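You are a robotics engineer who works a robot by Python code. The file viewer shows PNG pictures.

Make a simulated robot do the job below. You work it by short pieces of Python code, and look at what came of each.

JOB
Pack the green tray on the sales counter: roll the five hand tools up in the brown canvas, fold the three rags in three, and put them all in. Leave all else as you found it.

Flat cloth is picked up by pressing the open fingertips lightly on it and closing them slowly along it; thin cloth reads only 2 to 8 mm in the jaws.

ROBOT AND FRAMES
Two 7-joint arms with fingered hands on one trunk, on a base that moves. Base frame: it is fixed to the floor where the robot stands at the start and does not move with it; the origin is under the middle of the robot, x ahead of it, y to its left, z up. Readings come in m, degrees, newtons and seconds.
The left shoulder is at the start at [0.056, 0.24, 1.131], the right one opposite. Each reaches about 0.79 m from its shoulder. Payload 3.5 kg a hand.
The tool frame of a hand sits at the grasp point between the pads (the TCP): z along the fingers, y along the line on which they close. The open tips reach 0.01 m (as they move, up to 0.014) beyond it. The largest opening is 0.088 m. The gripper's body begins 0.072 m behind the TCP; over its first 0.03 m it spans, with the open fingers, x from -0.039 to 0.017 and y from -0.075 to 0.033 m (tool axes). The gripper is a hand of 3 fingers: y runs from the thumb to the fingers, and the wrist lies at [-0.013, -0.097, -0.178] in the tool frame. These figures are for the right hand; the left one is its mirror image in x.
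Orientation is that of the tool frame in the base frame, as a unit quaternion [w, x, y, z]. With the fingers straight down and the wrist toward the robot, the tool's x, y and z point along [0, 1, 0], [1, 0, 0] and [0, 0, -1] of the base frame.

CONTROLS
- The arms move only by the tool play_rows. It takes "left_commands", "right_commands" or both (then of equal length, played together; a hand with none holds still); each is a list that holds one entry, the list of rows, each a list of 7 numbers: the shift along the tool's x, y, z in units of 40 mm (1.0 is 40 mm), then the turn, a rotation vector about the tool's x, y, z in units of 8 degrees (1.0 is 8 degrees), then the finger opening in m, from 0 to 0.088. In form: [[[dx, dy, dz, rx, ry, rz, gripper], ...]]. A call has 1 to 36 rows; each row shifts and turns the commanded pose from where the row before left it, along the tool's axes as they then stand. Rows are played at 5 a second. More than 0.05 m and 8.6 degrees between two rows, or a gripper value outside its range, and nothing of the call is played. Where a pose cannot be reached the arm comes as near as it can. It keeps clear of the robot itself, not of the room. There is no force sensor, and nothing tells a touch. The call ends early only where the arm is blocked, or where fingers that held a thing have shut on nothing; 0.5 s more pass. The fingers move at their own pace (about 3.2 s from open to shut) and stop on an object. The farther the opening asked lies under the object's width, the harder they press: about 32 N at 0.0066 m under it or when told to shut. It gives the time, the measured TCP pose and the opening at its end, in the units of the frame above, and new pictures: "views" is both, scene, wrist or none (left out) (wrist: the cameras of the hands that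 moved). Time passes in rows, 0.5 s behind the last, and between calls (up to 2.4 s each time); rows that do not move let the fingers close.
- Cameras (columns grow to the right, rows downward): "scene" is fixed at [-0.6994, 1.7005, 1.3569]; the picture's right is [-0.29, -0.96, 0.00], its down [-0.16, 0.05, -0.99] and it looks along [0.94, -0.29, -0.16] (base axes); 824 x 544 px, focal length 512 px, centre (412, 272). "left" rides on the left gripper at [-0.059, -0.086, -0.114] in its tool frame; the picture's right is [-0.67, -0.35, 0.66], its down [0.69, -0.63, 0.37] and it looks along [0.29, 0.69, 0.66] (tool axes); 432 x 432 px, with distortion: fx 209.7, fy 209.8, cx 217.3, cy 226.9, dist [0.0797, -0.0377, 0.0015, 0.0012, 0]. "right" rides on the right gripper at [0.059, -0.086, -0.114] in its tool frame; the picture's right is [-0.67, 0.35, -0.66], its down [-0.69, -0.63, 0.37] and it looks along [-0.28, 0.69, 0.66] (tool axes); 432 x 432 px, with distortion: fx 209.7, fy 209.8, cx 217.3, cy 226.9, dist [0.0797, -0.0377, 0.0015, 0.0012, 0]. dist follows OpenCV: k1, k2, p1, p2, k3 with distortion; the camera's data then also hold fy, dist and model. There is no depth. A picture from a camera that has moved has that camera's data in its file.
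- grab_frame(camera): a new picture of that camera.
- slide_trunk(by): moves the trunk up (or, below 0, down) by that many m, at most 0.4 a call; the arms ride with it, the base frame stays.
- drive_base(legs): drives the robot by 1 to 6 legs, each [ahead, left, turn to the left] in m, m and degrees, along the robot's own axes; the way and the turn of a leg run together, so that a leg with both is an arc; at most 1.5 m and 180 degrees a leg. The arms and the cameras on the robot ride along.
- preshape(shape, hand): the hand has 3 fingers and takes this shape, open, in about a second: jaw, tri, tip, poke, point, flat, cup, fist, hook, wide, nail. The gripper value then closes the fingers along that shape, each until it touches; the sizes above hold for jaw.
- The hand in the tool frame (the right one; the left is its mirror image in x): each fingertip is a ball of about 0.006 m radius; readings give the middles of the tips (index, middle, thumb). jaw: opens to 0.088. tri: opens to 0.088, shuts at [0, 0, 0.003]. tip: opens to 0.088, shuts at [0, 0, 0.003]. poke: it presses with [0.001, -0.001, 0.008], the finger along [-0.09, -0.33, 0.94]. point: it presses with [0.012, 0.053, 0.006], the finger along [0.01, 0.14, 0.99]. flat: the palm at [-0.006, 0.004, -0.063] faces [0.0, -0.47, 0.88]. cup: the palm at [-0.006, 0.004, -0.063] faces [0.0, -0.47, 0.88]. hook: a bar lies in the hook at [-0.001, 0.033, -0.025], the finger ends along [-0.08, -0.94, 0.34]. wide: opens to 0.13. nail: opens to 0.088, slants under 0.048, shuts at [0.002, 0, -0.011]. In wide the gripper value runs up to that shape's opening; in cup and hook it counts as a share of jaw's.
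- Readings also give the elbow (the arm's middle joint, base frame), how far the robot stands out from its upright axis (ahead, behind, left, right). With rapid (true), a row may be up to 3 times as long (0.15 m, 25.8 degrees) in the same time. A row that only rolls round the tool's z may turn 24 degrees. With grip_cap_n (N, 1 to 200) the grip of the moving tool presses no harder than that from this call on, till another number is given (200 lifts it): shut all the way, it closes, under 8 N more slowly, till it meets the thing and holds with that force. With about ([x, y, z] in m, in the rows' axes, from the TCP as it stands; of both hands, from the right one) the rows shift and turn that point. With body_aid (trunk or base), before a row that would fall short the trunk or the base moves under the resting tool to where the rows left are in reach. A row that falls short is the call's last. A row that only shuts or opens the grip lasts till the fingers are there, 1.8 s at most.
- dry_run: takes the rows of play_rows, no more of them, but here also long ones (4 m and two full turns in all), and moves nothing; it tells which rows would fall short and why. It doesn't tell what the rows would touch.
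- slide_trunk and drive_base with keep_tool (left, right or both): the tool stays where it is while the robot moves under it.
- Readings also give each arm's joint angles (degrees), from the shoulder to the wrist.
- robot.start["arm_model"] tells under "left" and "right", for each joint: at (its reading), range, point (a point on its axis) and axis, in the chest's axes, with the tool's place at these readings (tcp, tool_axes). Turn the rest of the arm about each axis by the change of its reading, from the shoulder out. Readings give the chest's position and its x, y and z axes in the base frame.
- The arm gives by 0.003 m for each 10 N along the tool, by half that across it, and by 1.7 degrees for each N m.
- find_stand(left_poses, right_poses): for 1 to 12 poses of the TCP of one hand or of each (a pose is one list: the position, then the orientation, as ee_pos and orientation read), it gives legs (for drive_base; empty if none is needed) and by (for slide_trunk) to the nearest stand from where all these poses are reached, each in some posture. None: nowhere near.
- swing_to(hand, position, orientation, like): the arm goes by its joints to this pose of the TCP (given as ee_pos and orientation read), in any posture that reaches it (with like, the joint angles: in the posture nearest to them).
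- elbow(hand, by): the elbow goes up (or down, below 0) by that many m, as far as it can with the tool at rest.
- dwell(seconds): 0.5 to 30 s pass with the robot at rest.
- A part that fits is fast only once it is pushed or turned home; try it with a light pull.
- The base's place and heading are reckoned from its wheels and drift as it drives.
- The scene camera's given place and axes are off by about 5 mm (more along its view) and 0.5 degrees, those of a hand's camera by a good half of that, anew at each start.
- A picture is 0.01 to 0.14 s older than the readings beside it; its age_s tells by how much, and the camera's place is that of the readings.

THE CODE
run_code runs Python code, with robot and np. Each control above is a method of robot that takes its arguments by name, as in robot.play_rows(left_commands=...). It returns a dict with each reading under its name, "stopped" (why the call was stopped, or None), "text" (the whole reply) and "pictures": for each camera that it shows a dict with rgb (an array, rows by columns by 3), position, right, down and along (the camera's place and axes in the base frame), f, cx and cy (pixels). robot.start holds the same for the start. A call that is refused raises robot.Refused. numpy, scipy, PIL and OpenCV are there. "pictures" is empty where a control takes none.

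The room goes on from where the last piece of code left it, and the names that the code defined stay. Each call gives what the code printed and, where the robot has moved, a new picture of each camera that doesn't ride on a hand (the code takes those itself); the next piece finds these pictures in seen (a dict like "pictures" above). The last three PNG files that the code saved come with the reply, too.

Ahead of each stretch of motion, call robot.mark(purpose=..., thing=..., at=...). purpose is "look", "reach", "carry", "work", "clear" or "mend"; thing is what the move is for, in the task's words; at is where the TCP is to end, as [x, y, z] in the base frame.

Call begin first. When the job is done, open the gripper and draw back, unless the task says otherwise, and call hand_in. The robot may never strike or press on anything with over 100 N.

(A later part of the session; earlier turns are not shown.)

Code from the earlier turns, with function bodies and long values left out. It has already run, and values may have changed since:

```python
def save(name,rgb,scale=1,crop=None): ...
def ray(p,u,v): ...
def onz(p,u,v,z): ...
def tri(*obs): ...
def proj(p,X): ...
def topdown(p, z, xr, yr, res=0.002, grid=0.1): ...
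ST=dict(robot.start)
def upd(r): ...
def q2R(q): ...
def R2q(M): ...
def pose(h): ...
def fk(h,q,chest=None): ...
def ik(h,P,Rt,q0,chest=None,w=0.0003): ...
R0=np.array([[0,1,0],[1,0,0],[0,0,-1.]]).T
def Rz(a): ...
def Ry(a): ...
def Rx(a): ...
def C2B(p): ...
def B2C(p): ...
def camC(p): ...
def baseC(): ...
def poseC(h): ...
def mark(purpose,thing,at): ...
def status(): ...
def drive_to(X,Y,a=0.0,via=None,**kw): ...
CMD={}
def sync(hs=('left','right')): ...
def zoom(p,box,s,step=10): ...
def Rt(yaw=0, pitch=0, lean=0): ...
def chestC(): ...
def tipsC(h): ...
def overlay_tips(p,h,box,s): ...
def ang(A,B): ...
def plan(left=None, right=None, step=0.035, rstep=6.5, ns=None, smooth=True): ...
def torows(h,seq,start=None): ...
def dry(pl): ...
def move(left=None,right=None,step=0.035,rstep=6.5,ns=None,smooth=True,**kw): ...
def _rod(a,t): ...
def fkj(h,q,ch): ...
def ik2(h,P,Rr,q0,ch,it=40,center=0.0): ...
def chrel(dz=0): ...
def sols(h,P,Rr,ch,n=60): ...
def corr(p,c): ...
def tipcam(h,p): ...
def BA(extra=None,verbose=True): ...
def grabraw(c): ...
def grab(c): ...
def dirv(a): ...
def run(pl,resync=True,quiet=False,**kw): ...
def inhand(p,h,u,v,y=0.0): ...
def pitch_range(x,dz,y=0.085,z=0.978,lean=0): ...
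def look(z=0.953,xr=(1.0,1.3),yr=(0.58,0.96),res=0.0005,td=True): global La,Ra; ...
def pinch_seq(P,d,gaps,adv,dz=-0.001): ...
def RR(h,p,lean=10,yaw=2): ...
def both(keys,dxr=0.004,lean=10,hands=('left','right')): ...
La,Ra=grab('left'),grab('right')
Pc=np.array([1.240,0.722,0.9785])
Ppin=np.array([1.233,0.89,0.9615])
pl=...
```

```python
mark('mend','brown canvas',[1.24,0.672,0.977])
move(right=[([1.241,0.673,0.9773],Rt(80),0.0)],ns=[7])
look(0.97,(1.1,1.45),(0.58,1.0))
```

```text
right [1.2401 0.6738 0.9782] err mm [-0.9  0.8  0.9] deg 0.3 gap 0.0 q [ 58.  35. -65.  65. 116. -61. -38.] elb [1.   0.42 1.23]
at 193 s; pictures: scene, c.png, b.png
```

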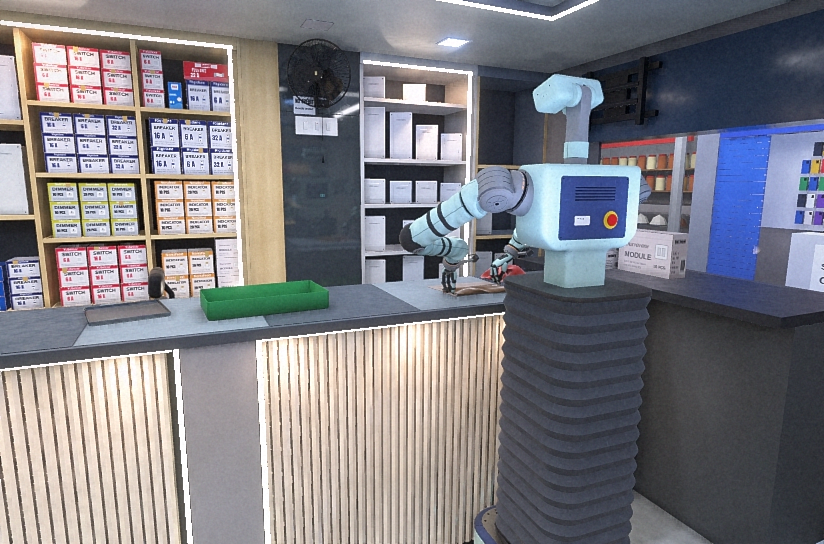

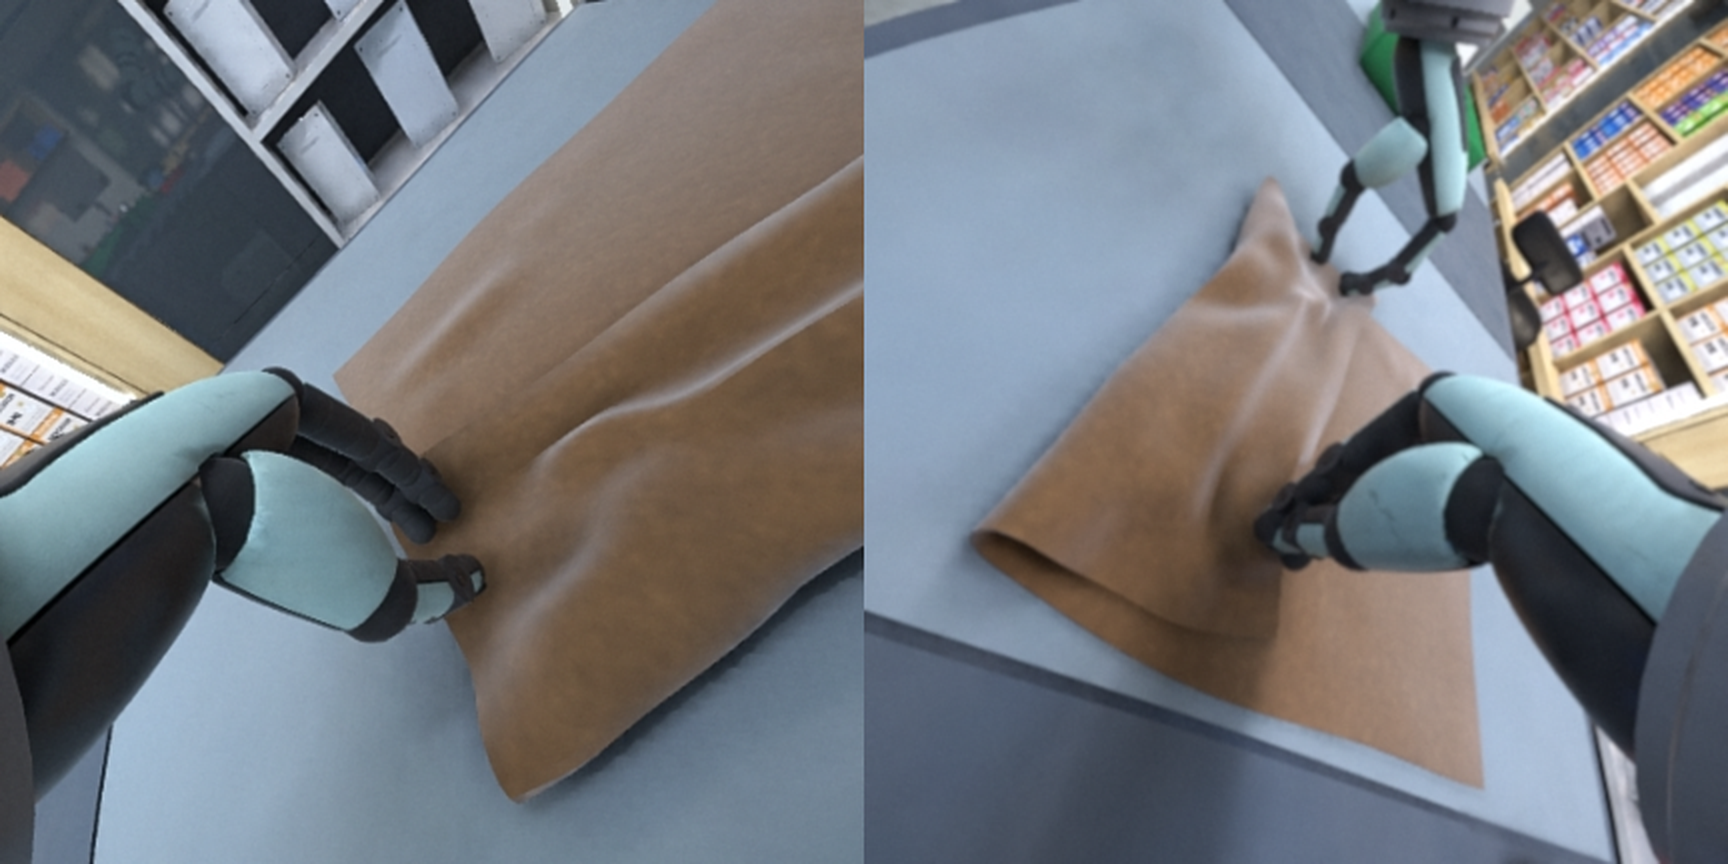

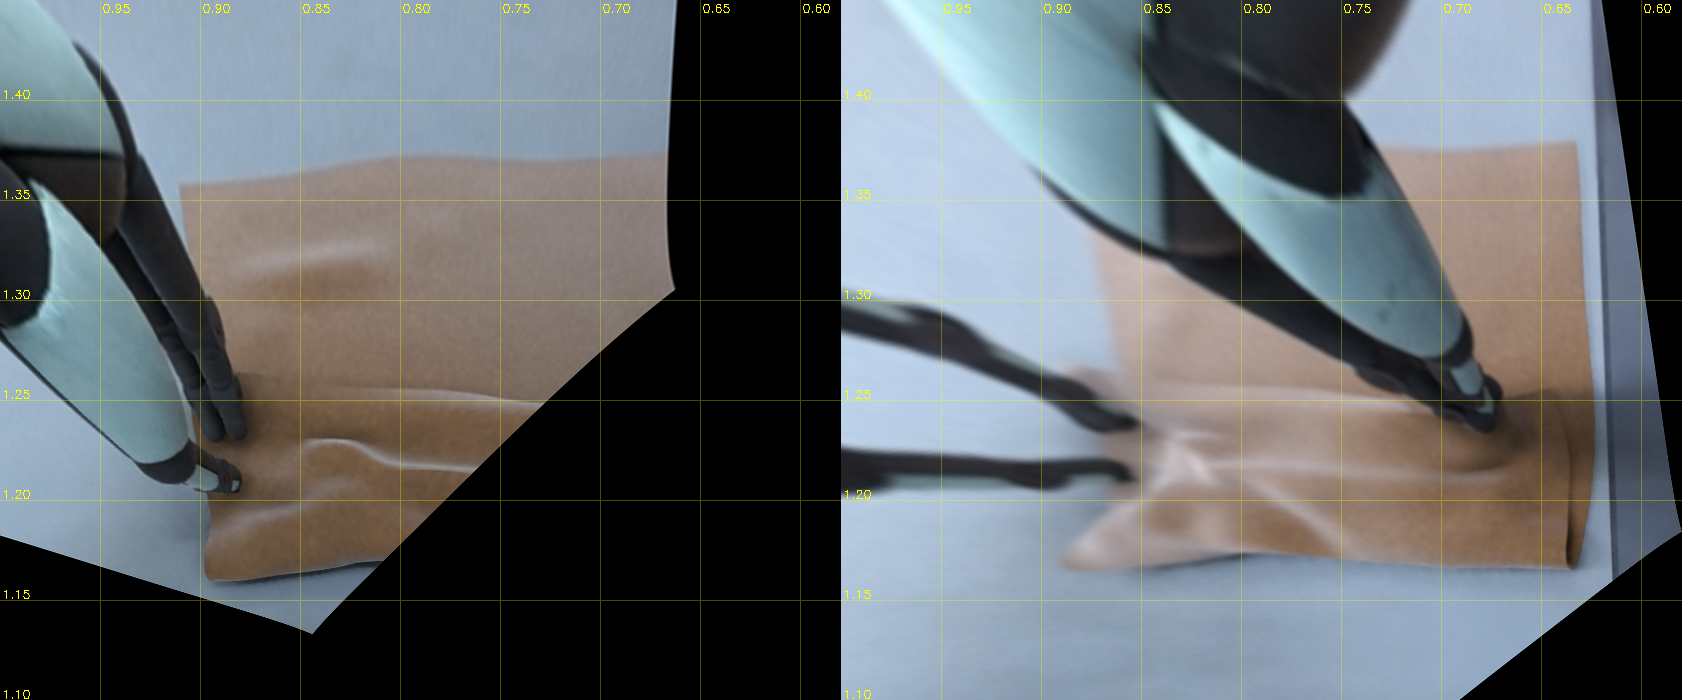

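```python
mark('reach','brown canvas',[1.38,0.682,0.99])
pl=plan(left=[([1.233,0.89,0.99],RR('left',0,8),0.032),([1.30,0.88,1.015],RR('left',0,4),0.032),([1.368,0.872,0.985],Rt(2),0.032)],
        right=[([1.241,0.673,1.0],Rt(78),0.032),([1.31,0.672,1.025],Rt(35),0.032),([1.38,0.682,0.985],Rt(2),0.032)],ns=[2,7,5])
r=dry(pl)
if 'every row' in r['text']:
    run(pl);look(0.953,(1.1,1.45),(0.58,1.0))
    dry(plan(left=[([1.372,0.872,0.958],None,None)],right=[([1.384,0.682,0.958],None,None)]))
```

```text
dry 14 rows: every row is in reach
left fingertips at the last pose, as now bent (base frame): [[1.275, 1.017, 0.981], [1.274, 1.031, 0.981], [1.247, 1.018, 0.982]]
right fingertips at the last pose, as now bent (base frame): [[1.295, 0.838, 0.981], [1.296, 0.823, 0.981], [1.298, 0.832, 0.982]]
left [1.3686 0.8724 0.9836] err mm [ 0.6  0.4 -1.4] deg 0.3 gap 0.0333 q [ 66.  20. -65.  46.  57. -59.  68.] elb [1.03 1.02 1.24]
right [1.3808 0.6825 0.9838] err mm [ 0.8  0.5 -1.2] deg 0.3 gap 0.0309 q [ 72.  14. -77.  33.  69. -49.  58.] elb [1.04 0.54 1.25]
dry 1 rows: right hand would fall short: row 1 (row 1: the arm is stretched; short by 0.006 m and 0.0 degrees; the last pose is in reach with the trunk moved by -0.15 m; with body_aid the robot looks for a place from which the rows are in reach)
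left fingertips at the last pose, as now bent (base frame): [[1.288, 1.019, 0.954], [1.286, 1.033, 0.954], [1.242, 1.017, 0.955]]
right fingertips at the last pose, as now bent (base frame): [[1.32, 0.841, 0.954], [1.322, 0.828, 0.954], [1.276, 0.83, 0.955]]
at 197 s; pictures: scene, c.png, b.png
```

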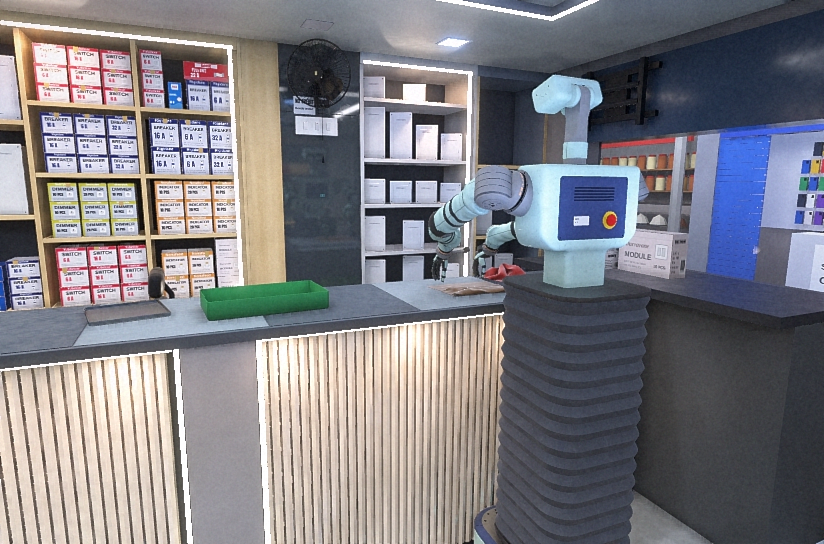

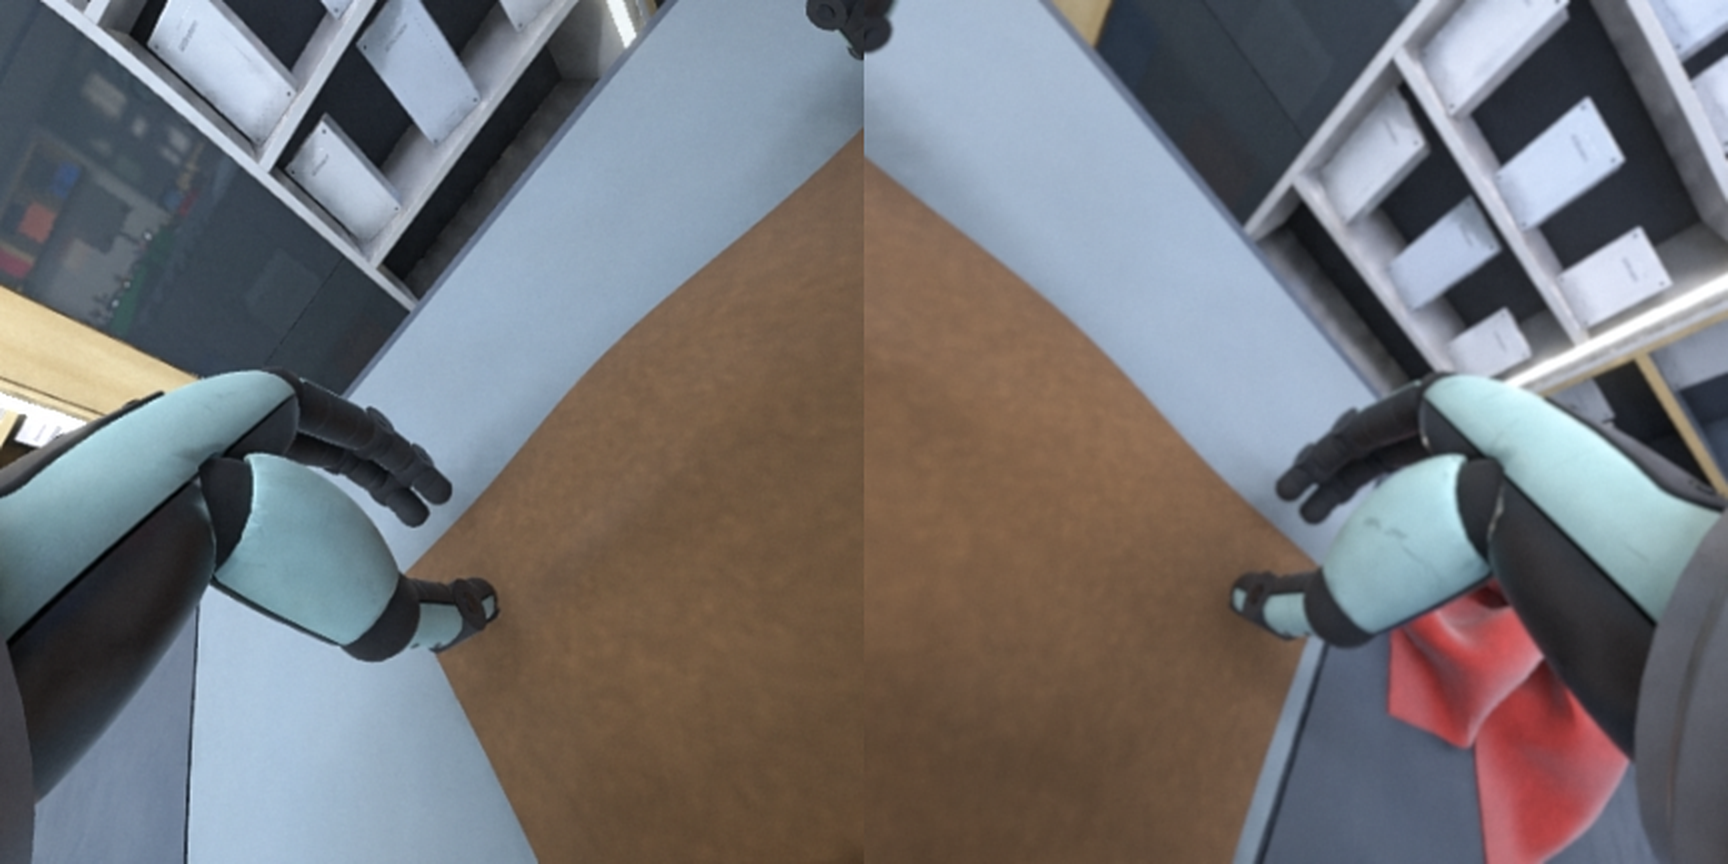

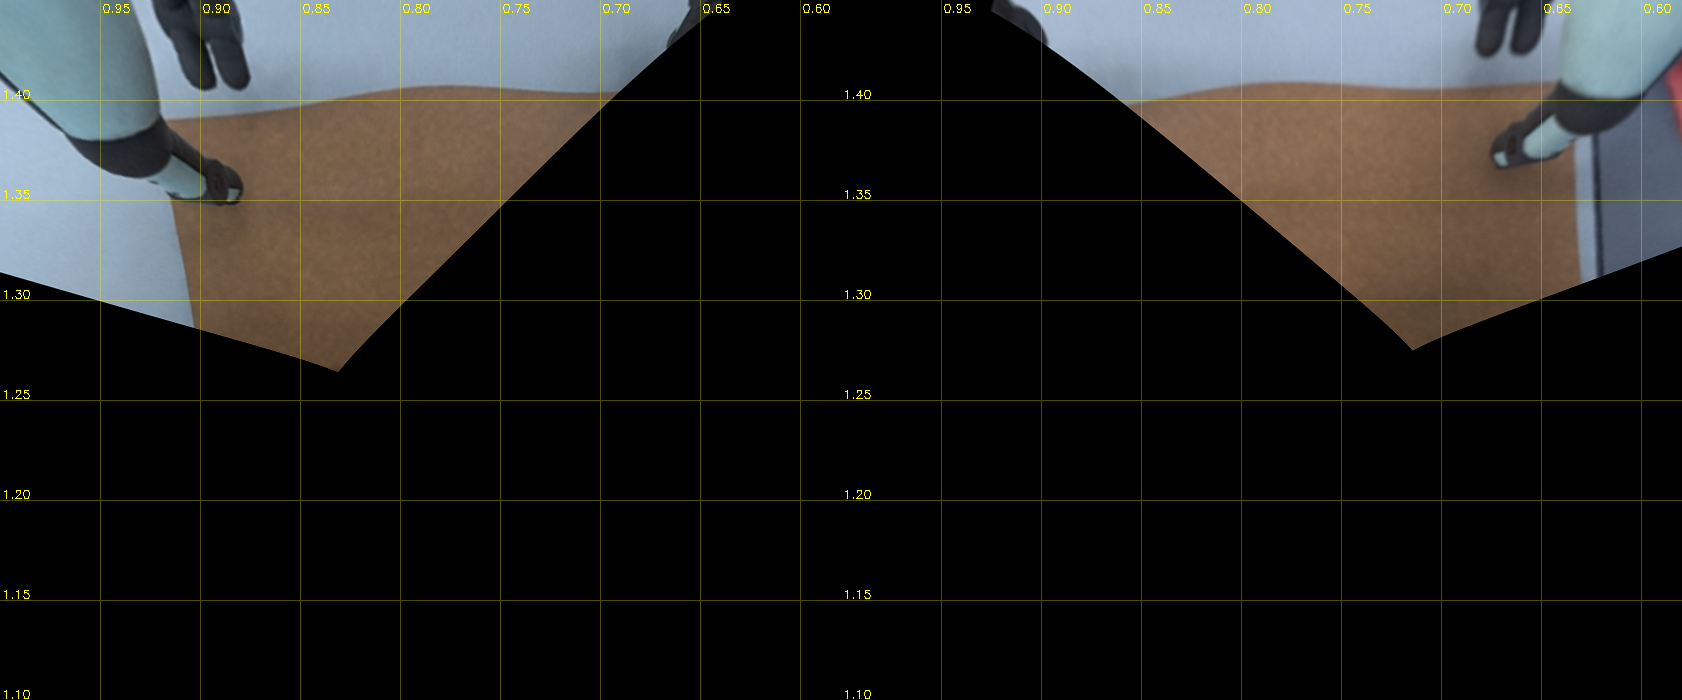

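```python
PL=np.array([1.368,0.872,0.9585]);PR=np.array([1.380,0.682,0.9585])
mark('reach','brown canvas',PR)
r=upd(robot.slide_trunk(by=-0.07,keep_tool='both'));sync()
move(left=[(PL+[0,0,0.008],Rt(2),None),(PL,None,None)],right=[(PR+[0,0,0.008],Rt(2),None),(PR,None,None)],ns=[2,2])
print(tipsC('left'),tipsC('right'))
mark('work','brown canvas',PR+[-0.009,0,0])
gaps=[0.027,0.022,0.017,0.013,0.0]
move(left=pinch_seq(PL,[-1,0,0],gaps,0.009,0)+[None],right=pinch_seq(PR,[-1,0,0],gaps,0.009,0)+[None],ns=[1,1,1,1,2,3],grip_cap_n=25)
print(ST['left_fingertips'],ST['right_fingertips'])
look(td=False)
```

```text
left [1.3678 0.8722 0.9606] err mm [-0.2  0.2  2.1] deg 0.4 gap 0.0339 q [ 68.  26. -64.  58.  60. -69.  74.] elb [1.04 1.05 1.18]
right [1.3802 0.6818 0.9608] err mm [ 0.2 -0.2  2.3] deg 0.2 gap 0.0315 q [ 76.  23. -76.  49.  69. -59.  68.] elb [1.05 0.51 1.21]
[[1.3897 0.8675 0.9585]
 [1.39   0.8818 0.9583]
 [1.3449 0.8712 0.9591]] [[1.4024 0.688  0.9584]
 [1.4021 0.6735 0.9571]
 [1.3573 0.6815 0.9587]]
left [1.3583 0.8716 0.961 ] err mm [-0.7 -0.4  2.5] deg 0.1 gap 0.0 q [ 68.  28. -64.  62.  60. -71.  76.] elb [1.04 1.06 1.18]
right [1.3708 0.682  0.9609] err mm [-0.2  0.   2.4] deg 0.3 gap 0.0 q [ 75.  25. -76.  54.  68. -61.  71.] elb [1.05 0.5  1.21]
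[[-0.0038, 0.0017, 0.0028], [0.0087, -0.0001, 0.0031], [0.0025, -0.0038, 0.0027]] [[0.0048, 0.0034, 0.0036], [-0.0087, 0.0011, 0.0029], [-0.0015, -0.0013, 0.0029]]
at 202 s; pictures: scene, c.png
```

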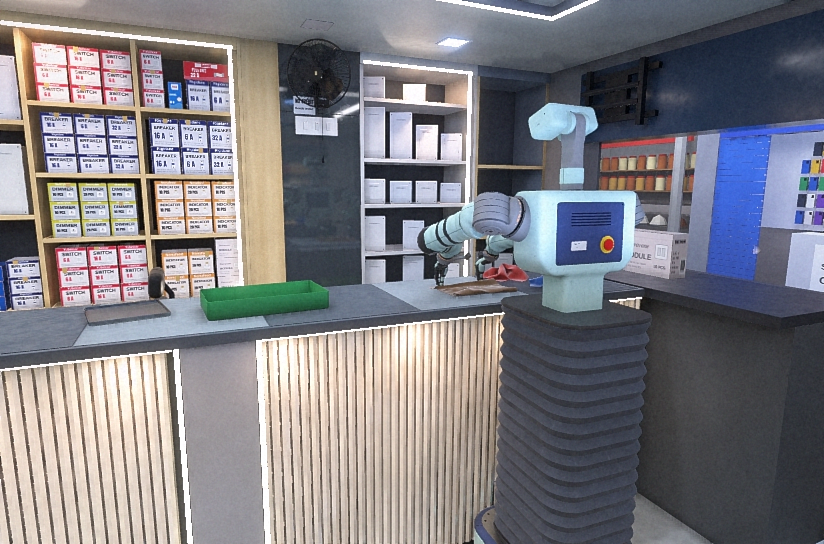

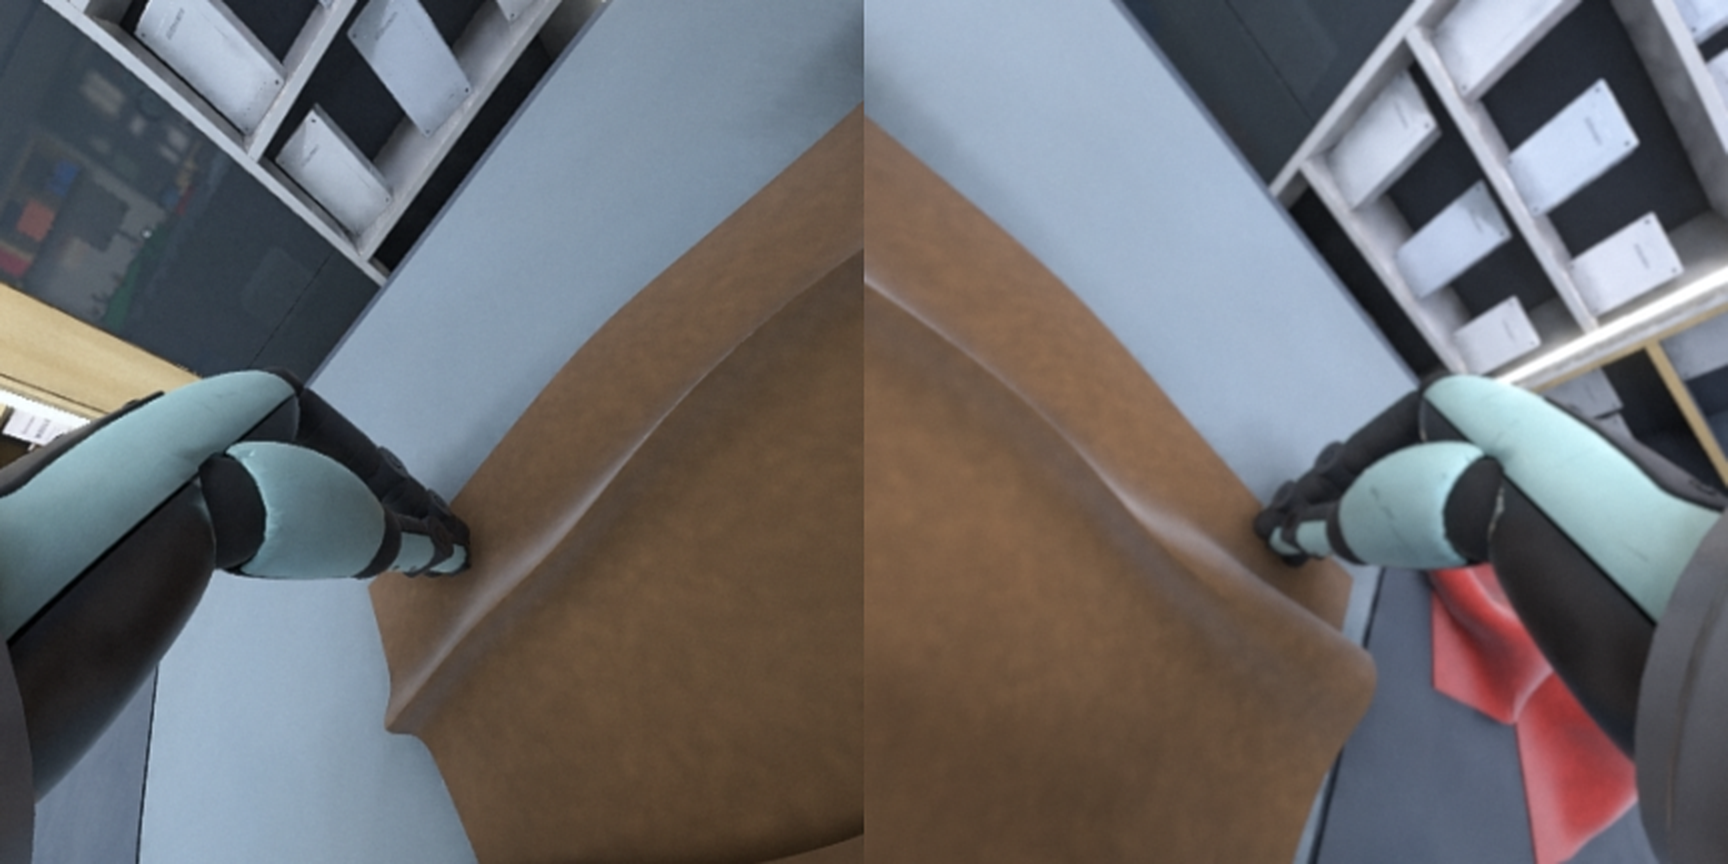

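```python
mark('mend','brown canvas',PR)
move(left=[(PL+[0,0,0.0005],Rt(2,1),0.032),None],right=[(PR+[0,0,0.0005],Rt(2,1),0.032),None],ns=[5,2])
move(left=[(PL+[0,0,-0.0005],Rt(2,-2),0.032)],right=[(PR+[0,0,-0.0005],Rt(2,-2),0.032)],ns=[2])
print(tipsC('left'),tipsC('right'))
look(0.953,(1.1,1.45),(0.58,1.0))
```

```text
left [1.3664 0.8722 0.961 ] err mm [-1.6  0.2  2. ] deg 0.3 gap 0.0297 q [ 69.  26. -63.  57.  62. -69.  73.] elb [1.04 1.05 1.18]
right [1.3786 0.6817 0.9612] err mm [-1.4 -0.3  2.2] deg 0.3 gap 0.0291 q [ 76.  23. -76.  48.  70. -60.  67.] elb [1.05 0.51 1.21]
left [1.3666 0.8721 0.9609] err mm [-1.4  0.1  2.9] deg 0.3 gap 0.0336 q [ 68.  27. -64.  60.  58. -68.  75.] elb [1.04 1.06 1.18]
right [1.3784 0.682  0.9609] err mm [-1.6 -0.   2.9] deg 0.3 gap 0.0342 q [ 75.  24. -76.  52.  66. -58.  71.] elb [1.05 0.5  1.21]
[[1.3909 0.8675 0.9573]
 [1.3891 0.8825 0.9572]
 [1.3443 0.8717 0.9577]] [[1.4021 0.6881 0.9577]
 [1.4032 0.6745 0.9585]
 [1.3562 0.6812 0.9586]]
at 205 s; pictures: scene, c.png, b.png
```

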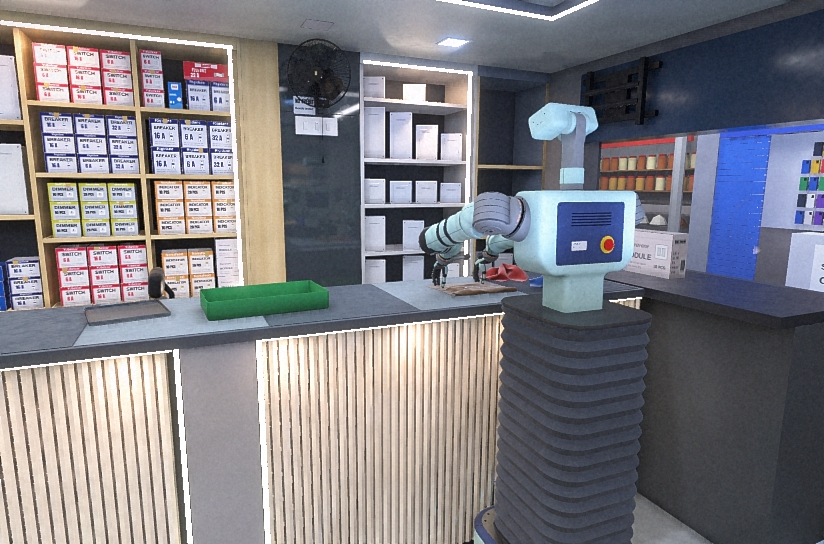

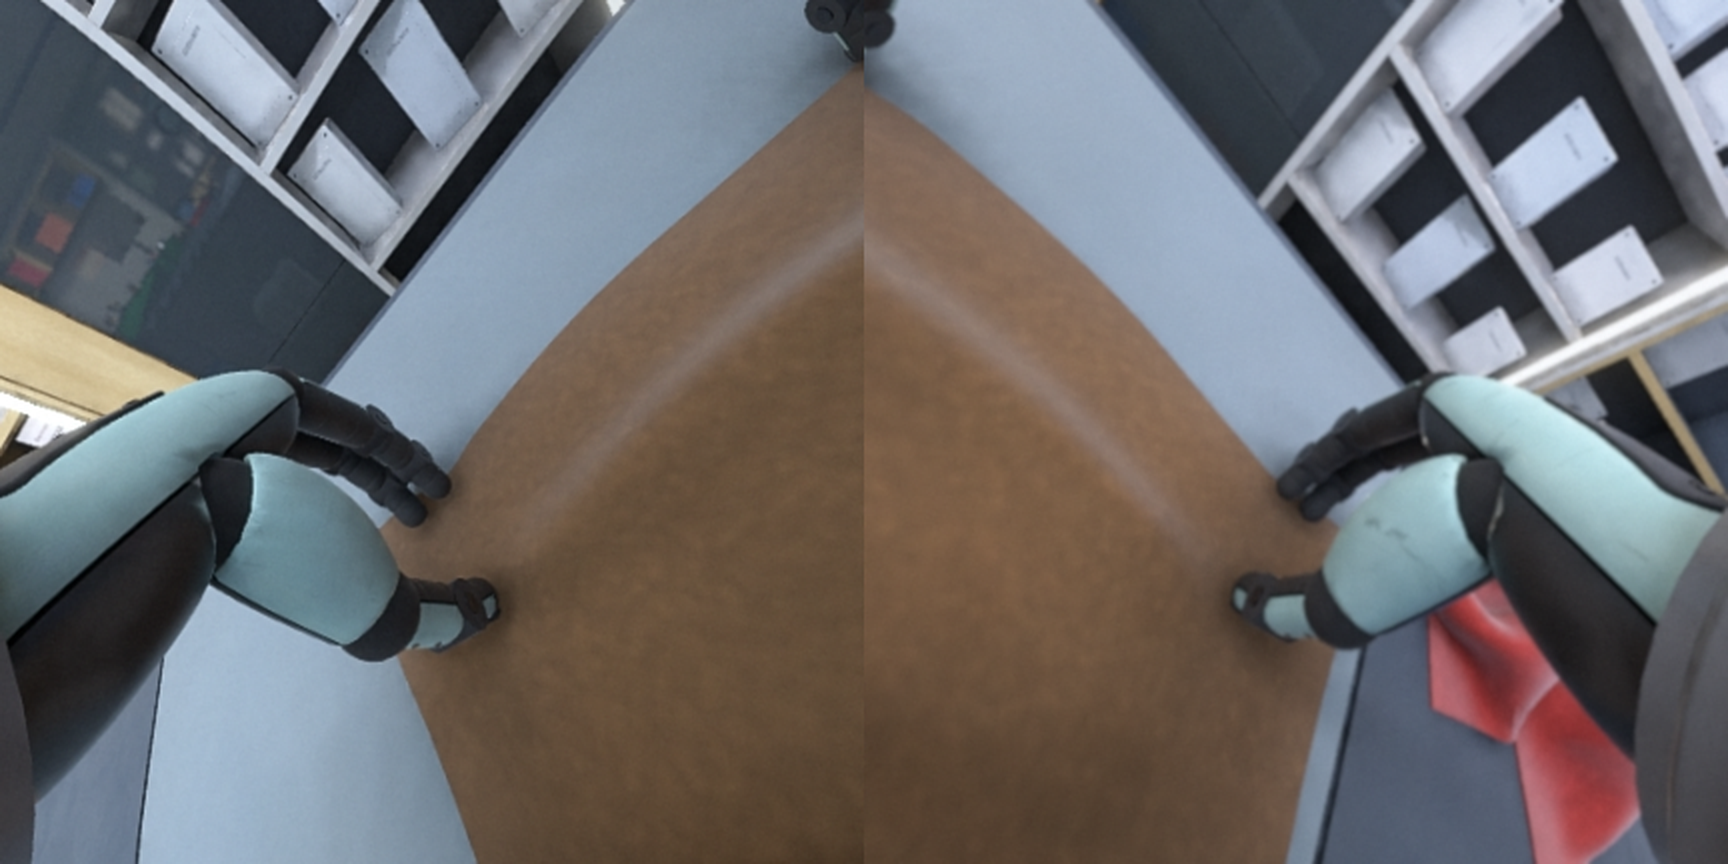

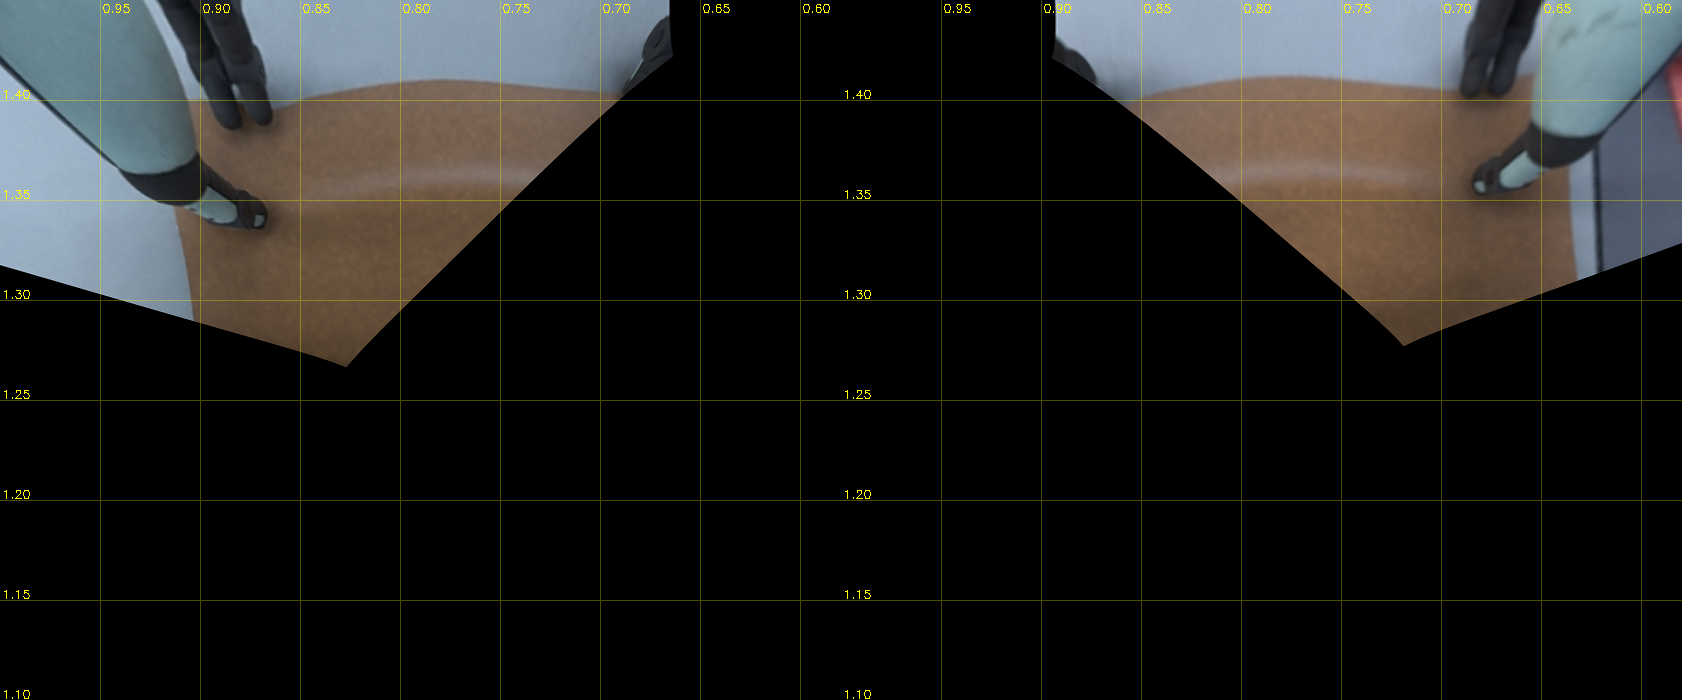

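```python
mark('work','brown canvas',PR)
gs=[0.027,0.022,0.017,0.013,0.0,0.0]
move(left=[(PL+[-0.001,0,-0.0005],Rt(2,-2.5),g) for g in gs],right=[(PR+[-0.001,0,-0.0005],Rt(2,-2.5),g) for g in gs],ns=[1,1,1,1,2,3],grip_cap_n=25)
print(ST['left_fingertips'],ST['right_fingertips'])
look(td=False)
```

```text
STOPPED stopped in row 2 (right hand): the held thing left the tool; the commanded pose is now the measured one time_s: 207.0
left_ee_pos: [1.2606, 1.0205, 0.9613]
left_orientation: [0.014, 0.654, 0.756, 0.016]
left_finger_gap: 0.0243
left_shape: jaw
left_fingertips: [[-0.0049, 0.0221, 0.004], [0.0095, 0.0173, 0.0026], [0.0001, -0.0183, 0.0026]]
left_joint angles: [67.5, 27.3, -64.0, 61.1, 57.0, -68.5, 76.3]
left_elbow: [0.912, 1.17, 1.18]
right_ee_pos: [1.2939, 0.8328, 0.9614]
right_orientation: [0.014, 0.
left [1.3673 0.8724 0.9613] err mm [0. 0. 0.] deg 0.0 gap 0.0243 q [ 68.  27. -64.  61.  57. -68.  76.] elb [1.04 1.06 1.18]
right [1.3793 0.6822 0.9614] err mm [0. 0. 0.] deg 0.0 gap 0.0237 q [ 75.  25. -77.  53.  65. -59.  72.] elb [1.05 0.5  1.21]
[[-0.0049, 0.0221, 0.004], [0.0095, 0.0173, 0.0026], [0.0001, -0.0183, 0.0026]] [[0.0059, 0.0217, 0.0035], [-0.01, 0.0169, 0.0035], [0.0001, -0.0174, 0.0026]]
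at 207 s; pictures: scene, c.png
```

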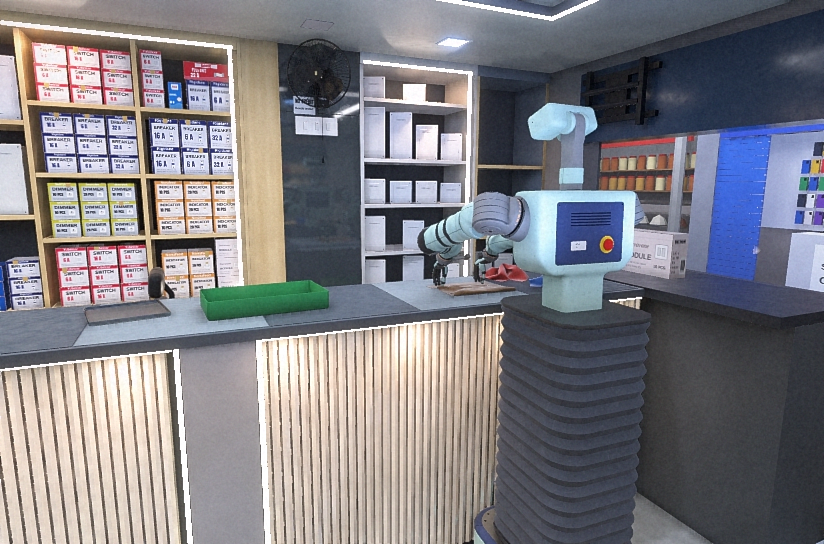

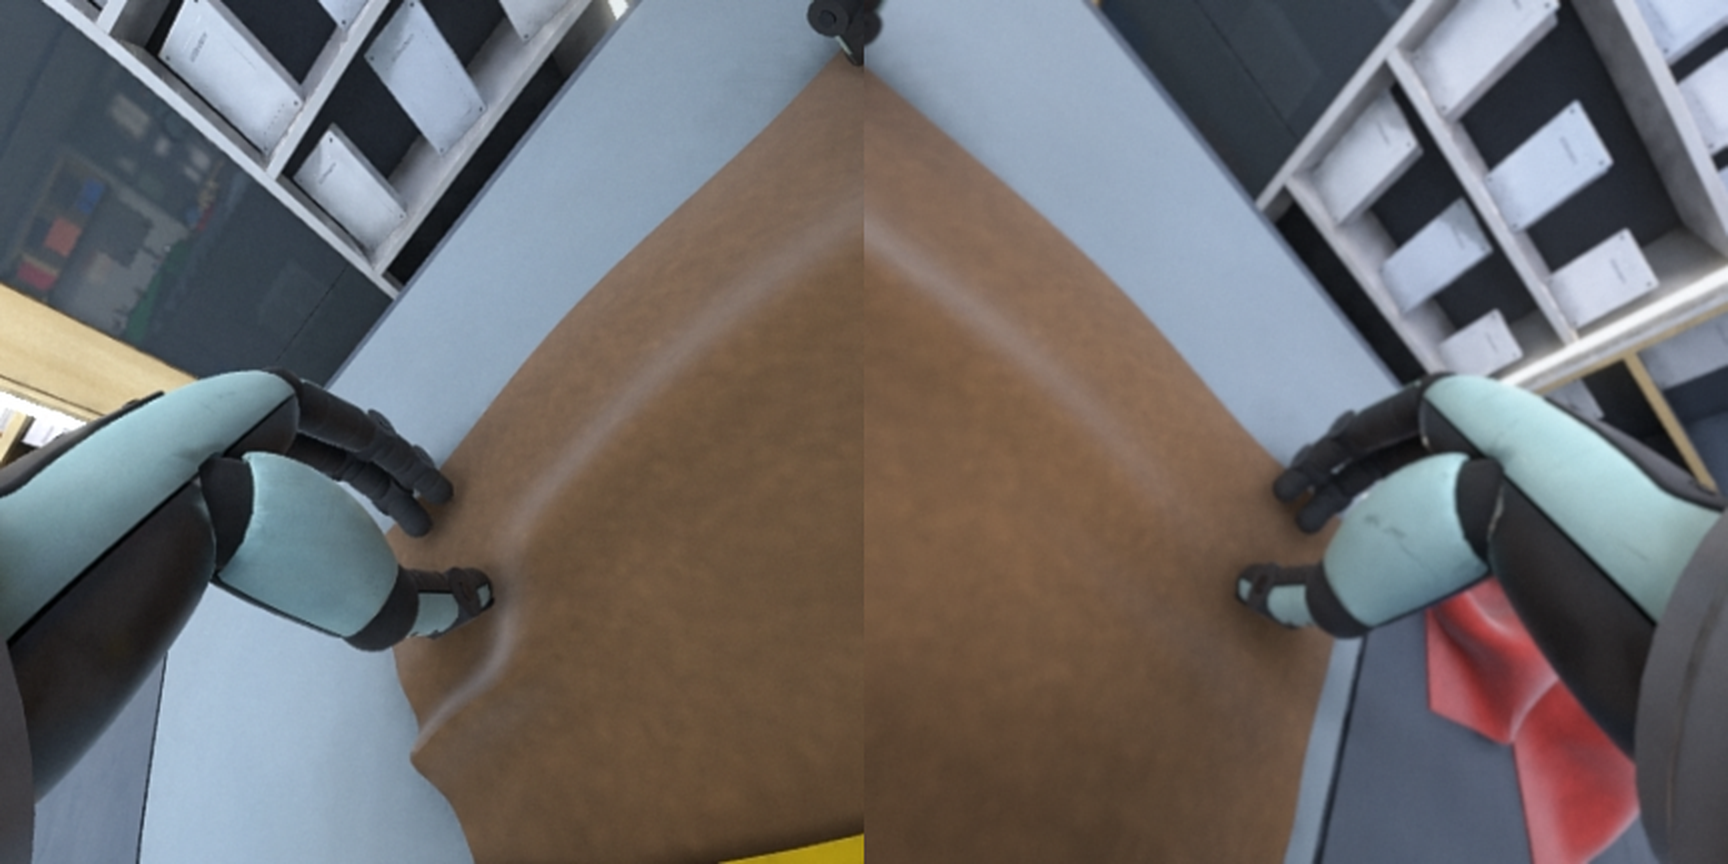

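```python
PL=np.array([1.356,0.872,0.9585]);PR=np.array([1.368,0.682,0.9585])
mark('mend','brown canvas',PR)
up=np.array([0,0,0.008])
move(left=[(None if 0 else CMD['left'][0]+[0,0,0.005],None,0.058),(PL+up,Rt(2,-1),0.058)],right=[(CMD['right'][0]+[0,0,0.005],None,0.058),(PR+up,Rt(2,-1),0.058)],ns=[1,5],quiet=True)
def closing(P,yaw,g0,p0=-0.8,p1=-2.5,dg=0.005,shift=(0,0,0),lean=0):
    gs=list(np.arange(g0-dg,0.0125,-dg));n=len(gs)
    return [(np.array(P)+np.array(shift)*(i+1)/n,Rz(yaw)@Ry(p0+(p1-p0)*min(1,(i+1)/4))@Rx(lean)@R0,float(g)) for i,g in enumerate(gs)]+[(None,None,0.0)]
mark('work','brown canvas',PR)
l=[(PL,Rt(2,-0.8),0.058)]+closing(PL,2,0.058,shift=(-0.008,0,0));r_=[(PR,Rt(2,-0.8),0.058)]+closing(PR,2,0.058,shift=(-0.008,0,0))
move(left=l,right=r_,ns=[2]+[1]*(len(l)-2)+[4],smooth=False,grip_cap_n=25)
print(ST['left_fingertips'],ST['right_fingertips'])
look(td=False)
```

```text
left [1.347  0.871  0.9593] err mm [-1.  -1.   0.8] deg 0.1 gap 0.0054 q [ 65.  30. -64.  68.  56. -72.  81.] elb [1.03 1.07 1.17]
right [1.3601 0.682  0.9599] err mm [0.1 0.  1.4] deg 0.4 gap 0.0027 q [ 73.  28. -77.  62.  62. -61.  79.] elb [1.05 0.48 1.2 ]
[[-0.0048, 0.0053, 0.0029], [0.0089, 0.0065, 0.0028], [-0.001, -0.0039, 0.0002]] [[0.0051, 0.0051, 0.0024], [-0.0073, 0.0049, 0.0017], [0.0012, -0.0045, 0.0012]]
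at 216 s; pictures: scene, c.png
```

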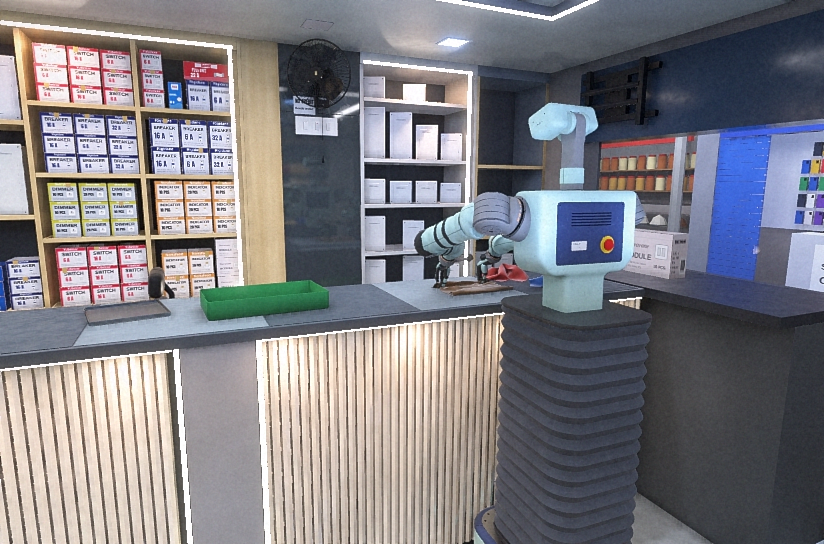

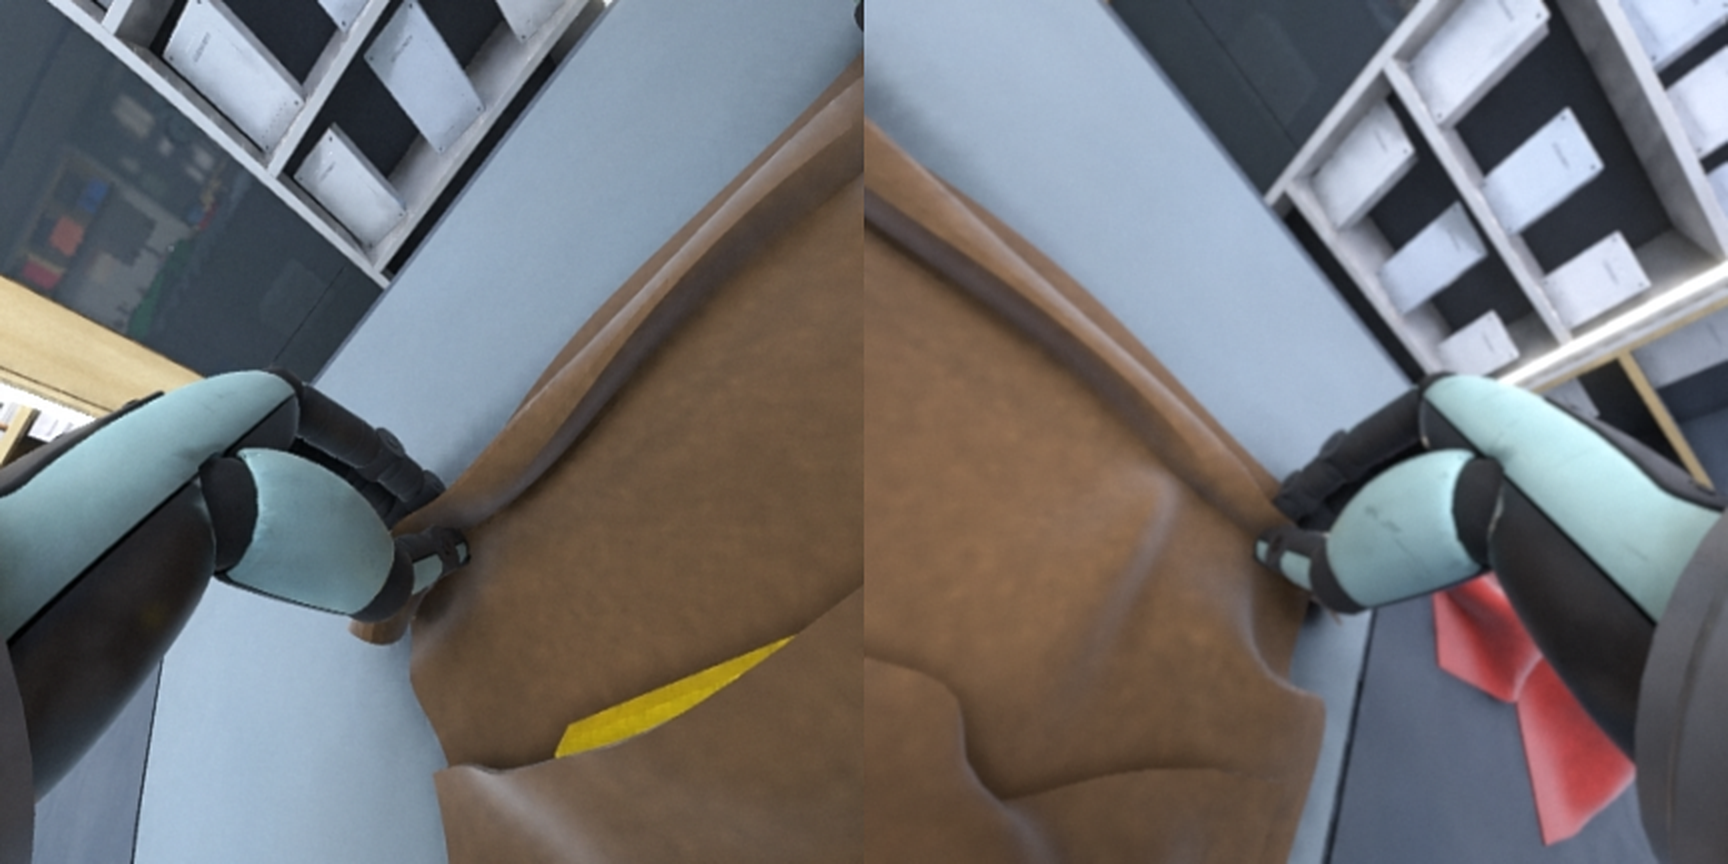

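```python
save('b.png',np.hstack([topdown(p,0.962,(1.15,1.45),(0.58,1.0),0.0005,0.05) for p in(La,Ra)]))
Sa=grab('scene');save('a.png',zoom(Sa,(420,265,520,305),12))
```

```text
at 216 s; pictures: b.png, a.png
```

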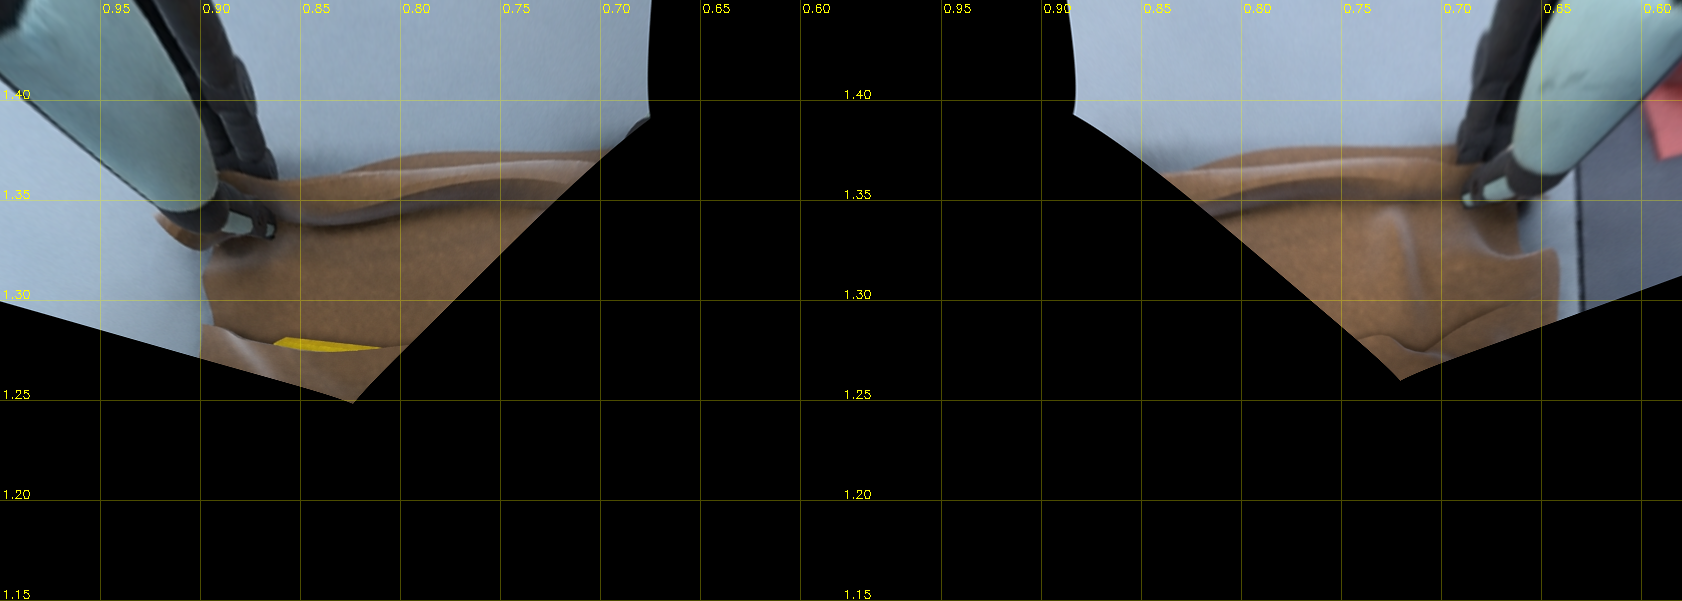

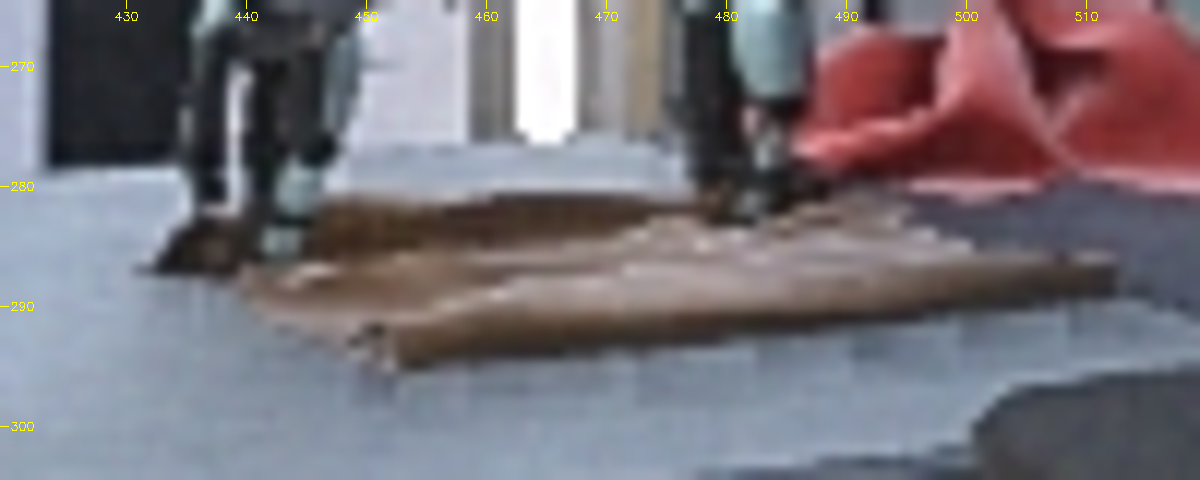

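```python
YL,YR=0.868,0.680
mark('work','brown canvas',[1.22,YR,1.028])
pl=plan(**both([(1.343,0.975,-3,0.0),(1.315,1.012,-6,0.0),(1.27,1.036,-10,0.0),(1.222,1.028,-14,0.0)],dxr=0.010,lean=0),ns=[2,4,4,4])
run(pl)
look(0.965,(1.1,1.45),(0.58,1.0))
```

```text
left [1.2217 0.8678 1.0251] err mm [-0.3 -0.2 -2.9] deg 0.2 gap 0.0036 q [  57.   43.  -63.  115.   50. -102.  112.] elb [1.   1.15 1.17]
right [1.2319 0.6793 1.025 ] err mm [-0.1 -0.7 -3. ] deg 0.1 gap 0.0024 q [ 70.  46. -77. 113.  51. -91. 116.] elb [1.02 0.39 1.22]
at 219 s; pictures: scene, c.png, b.png
```

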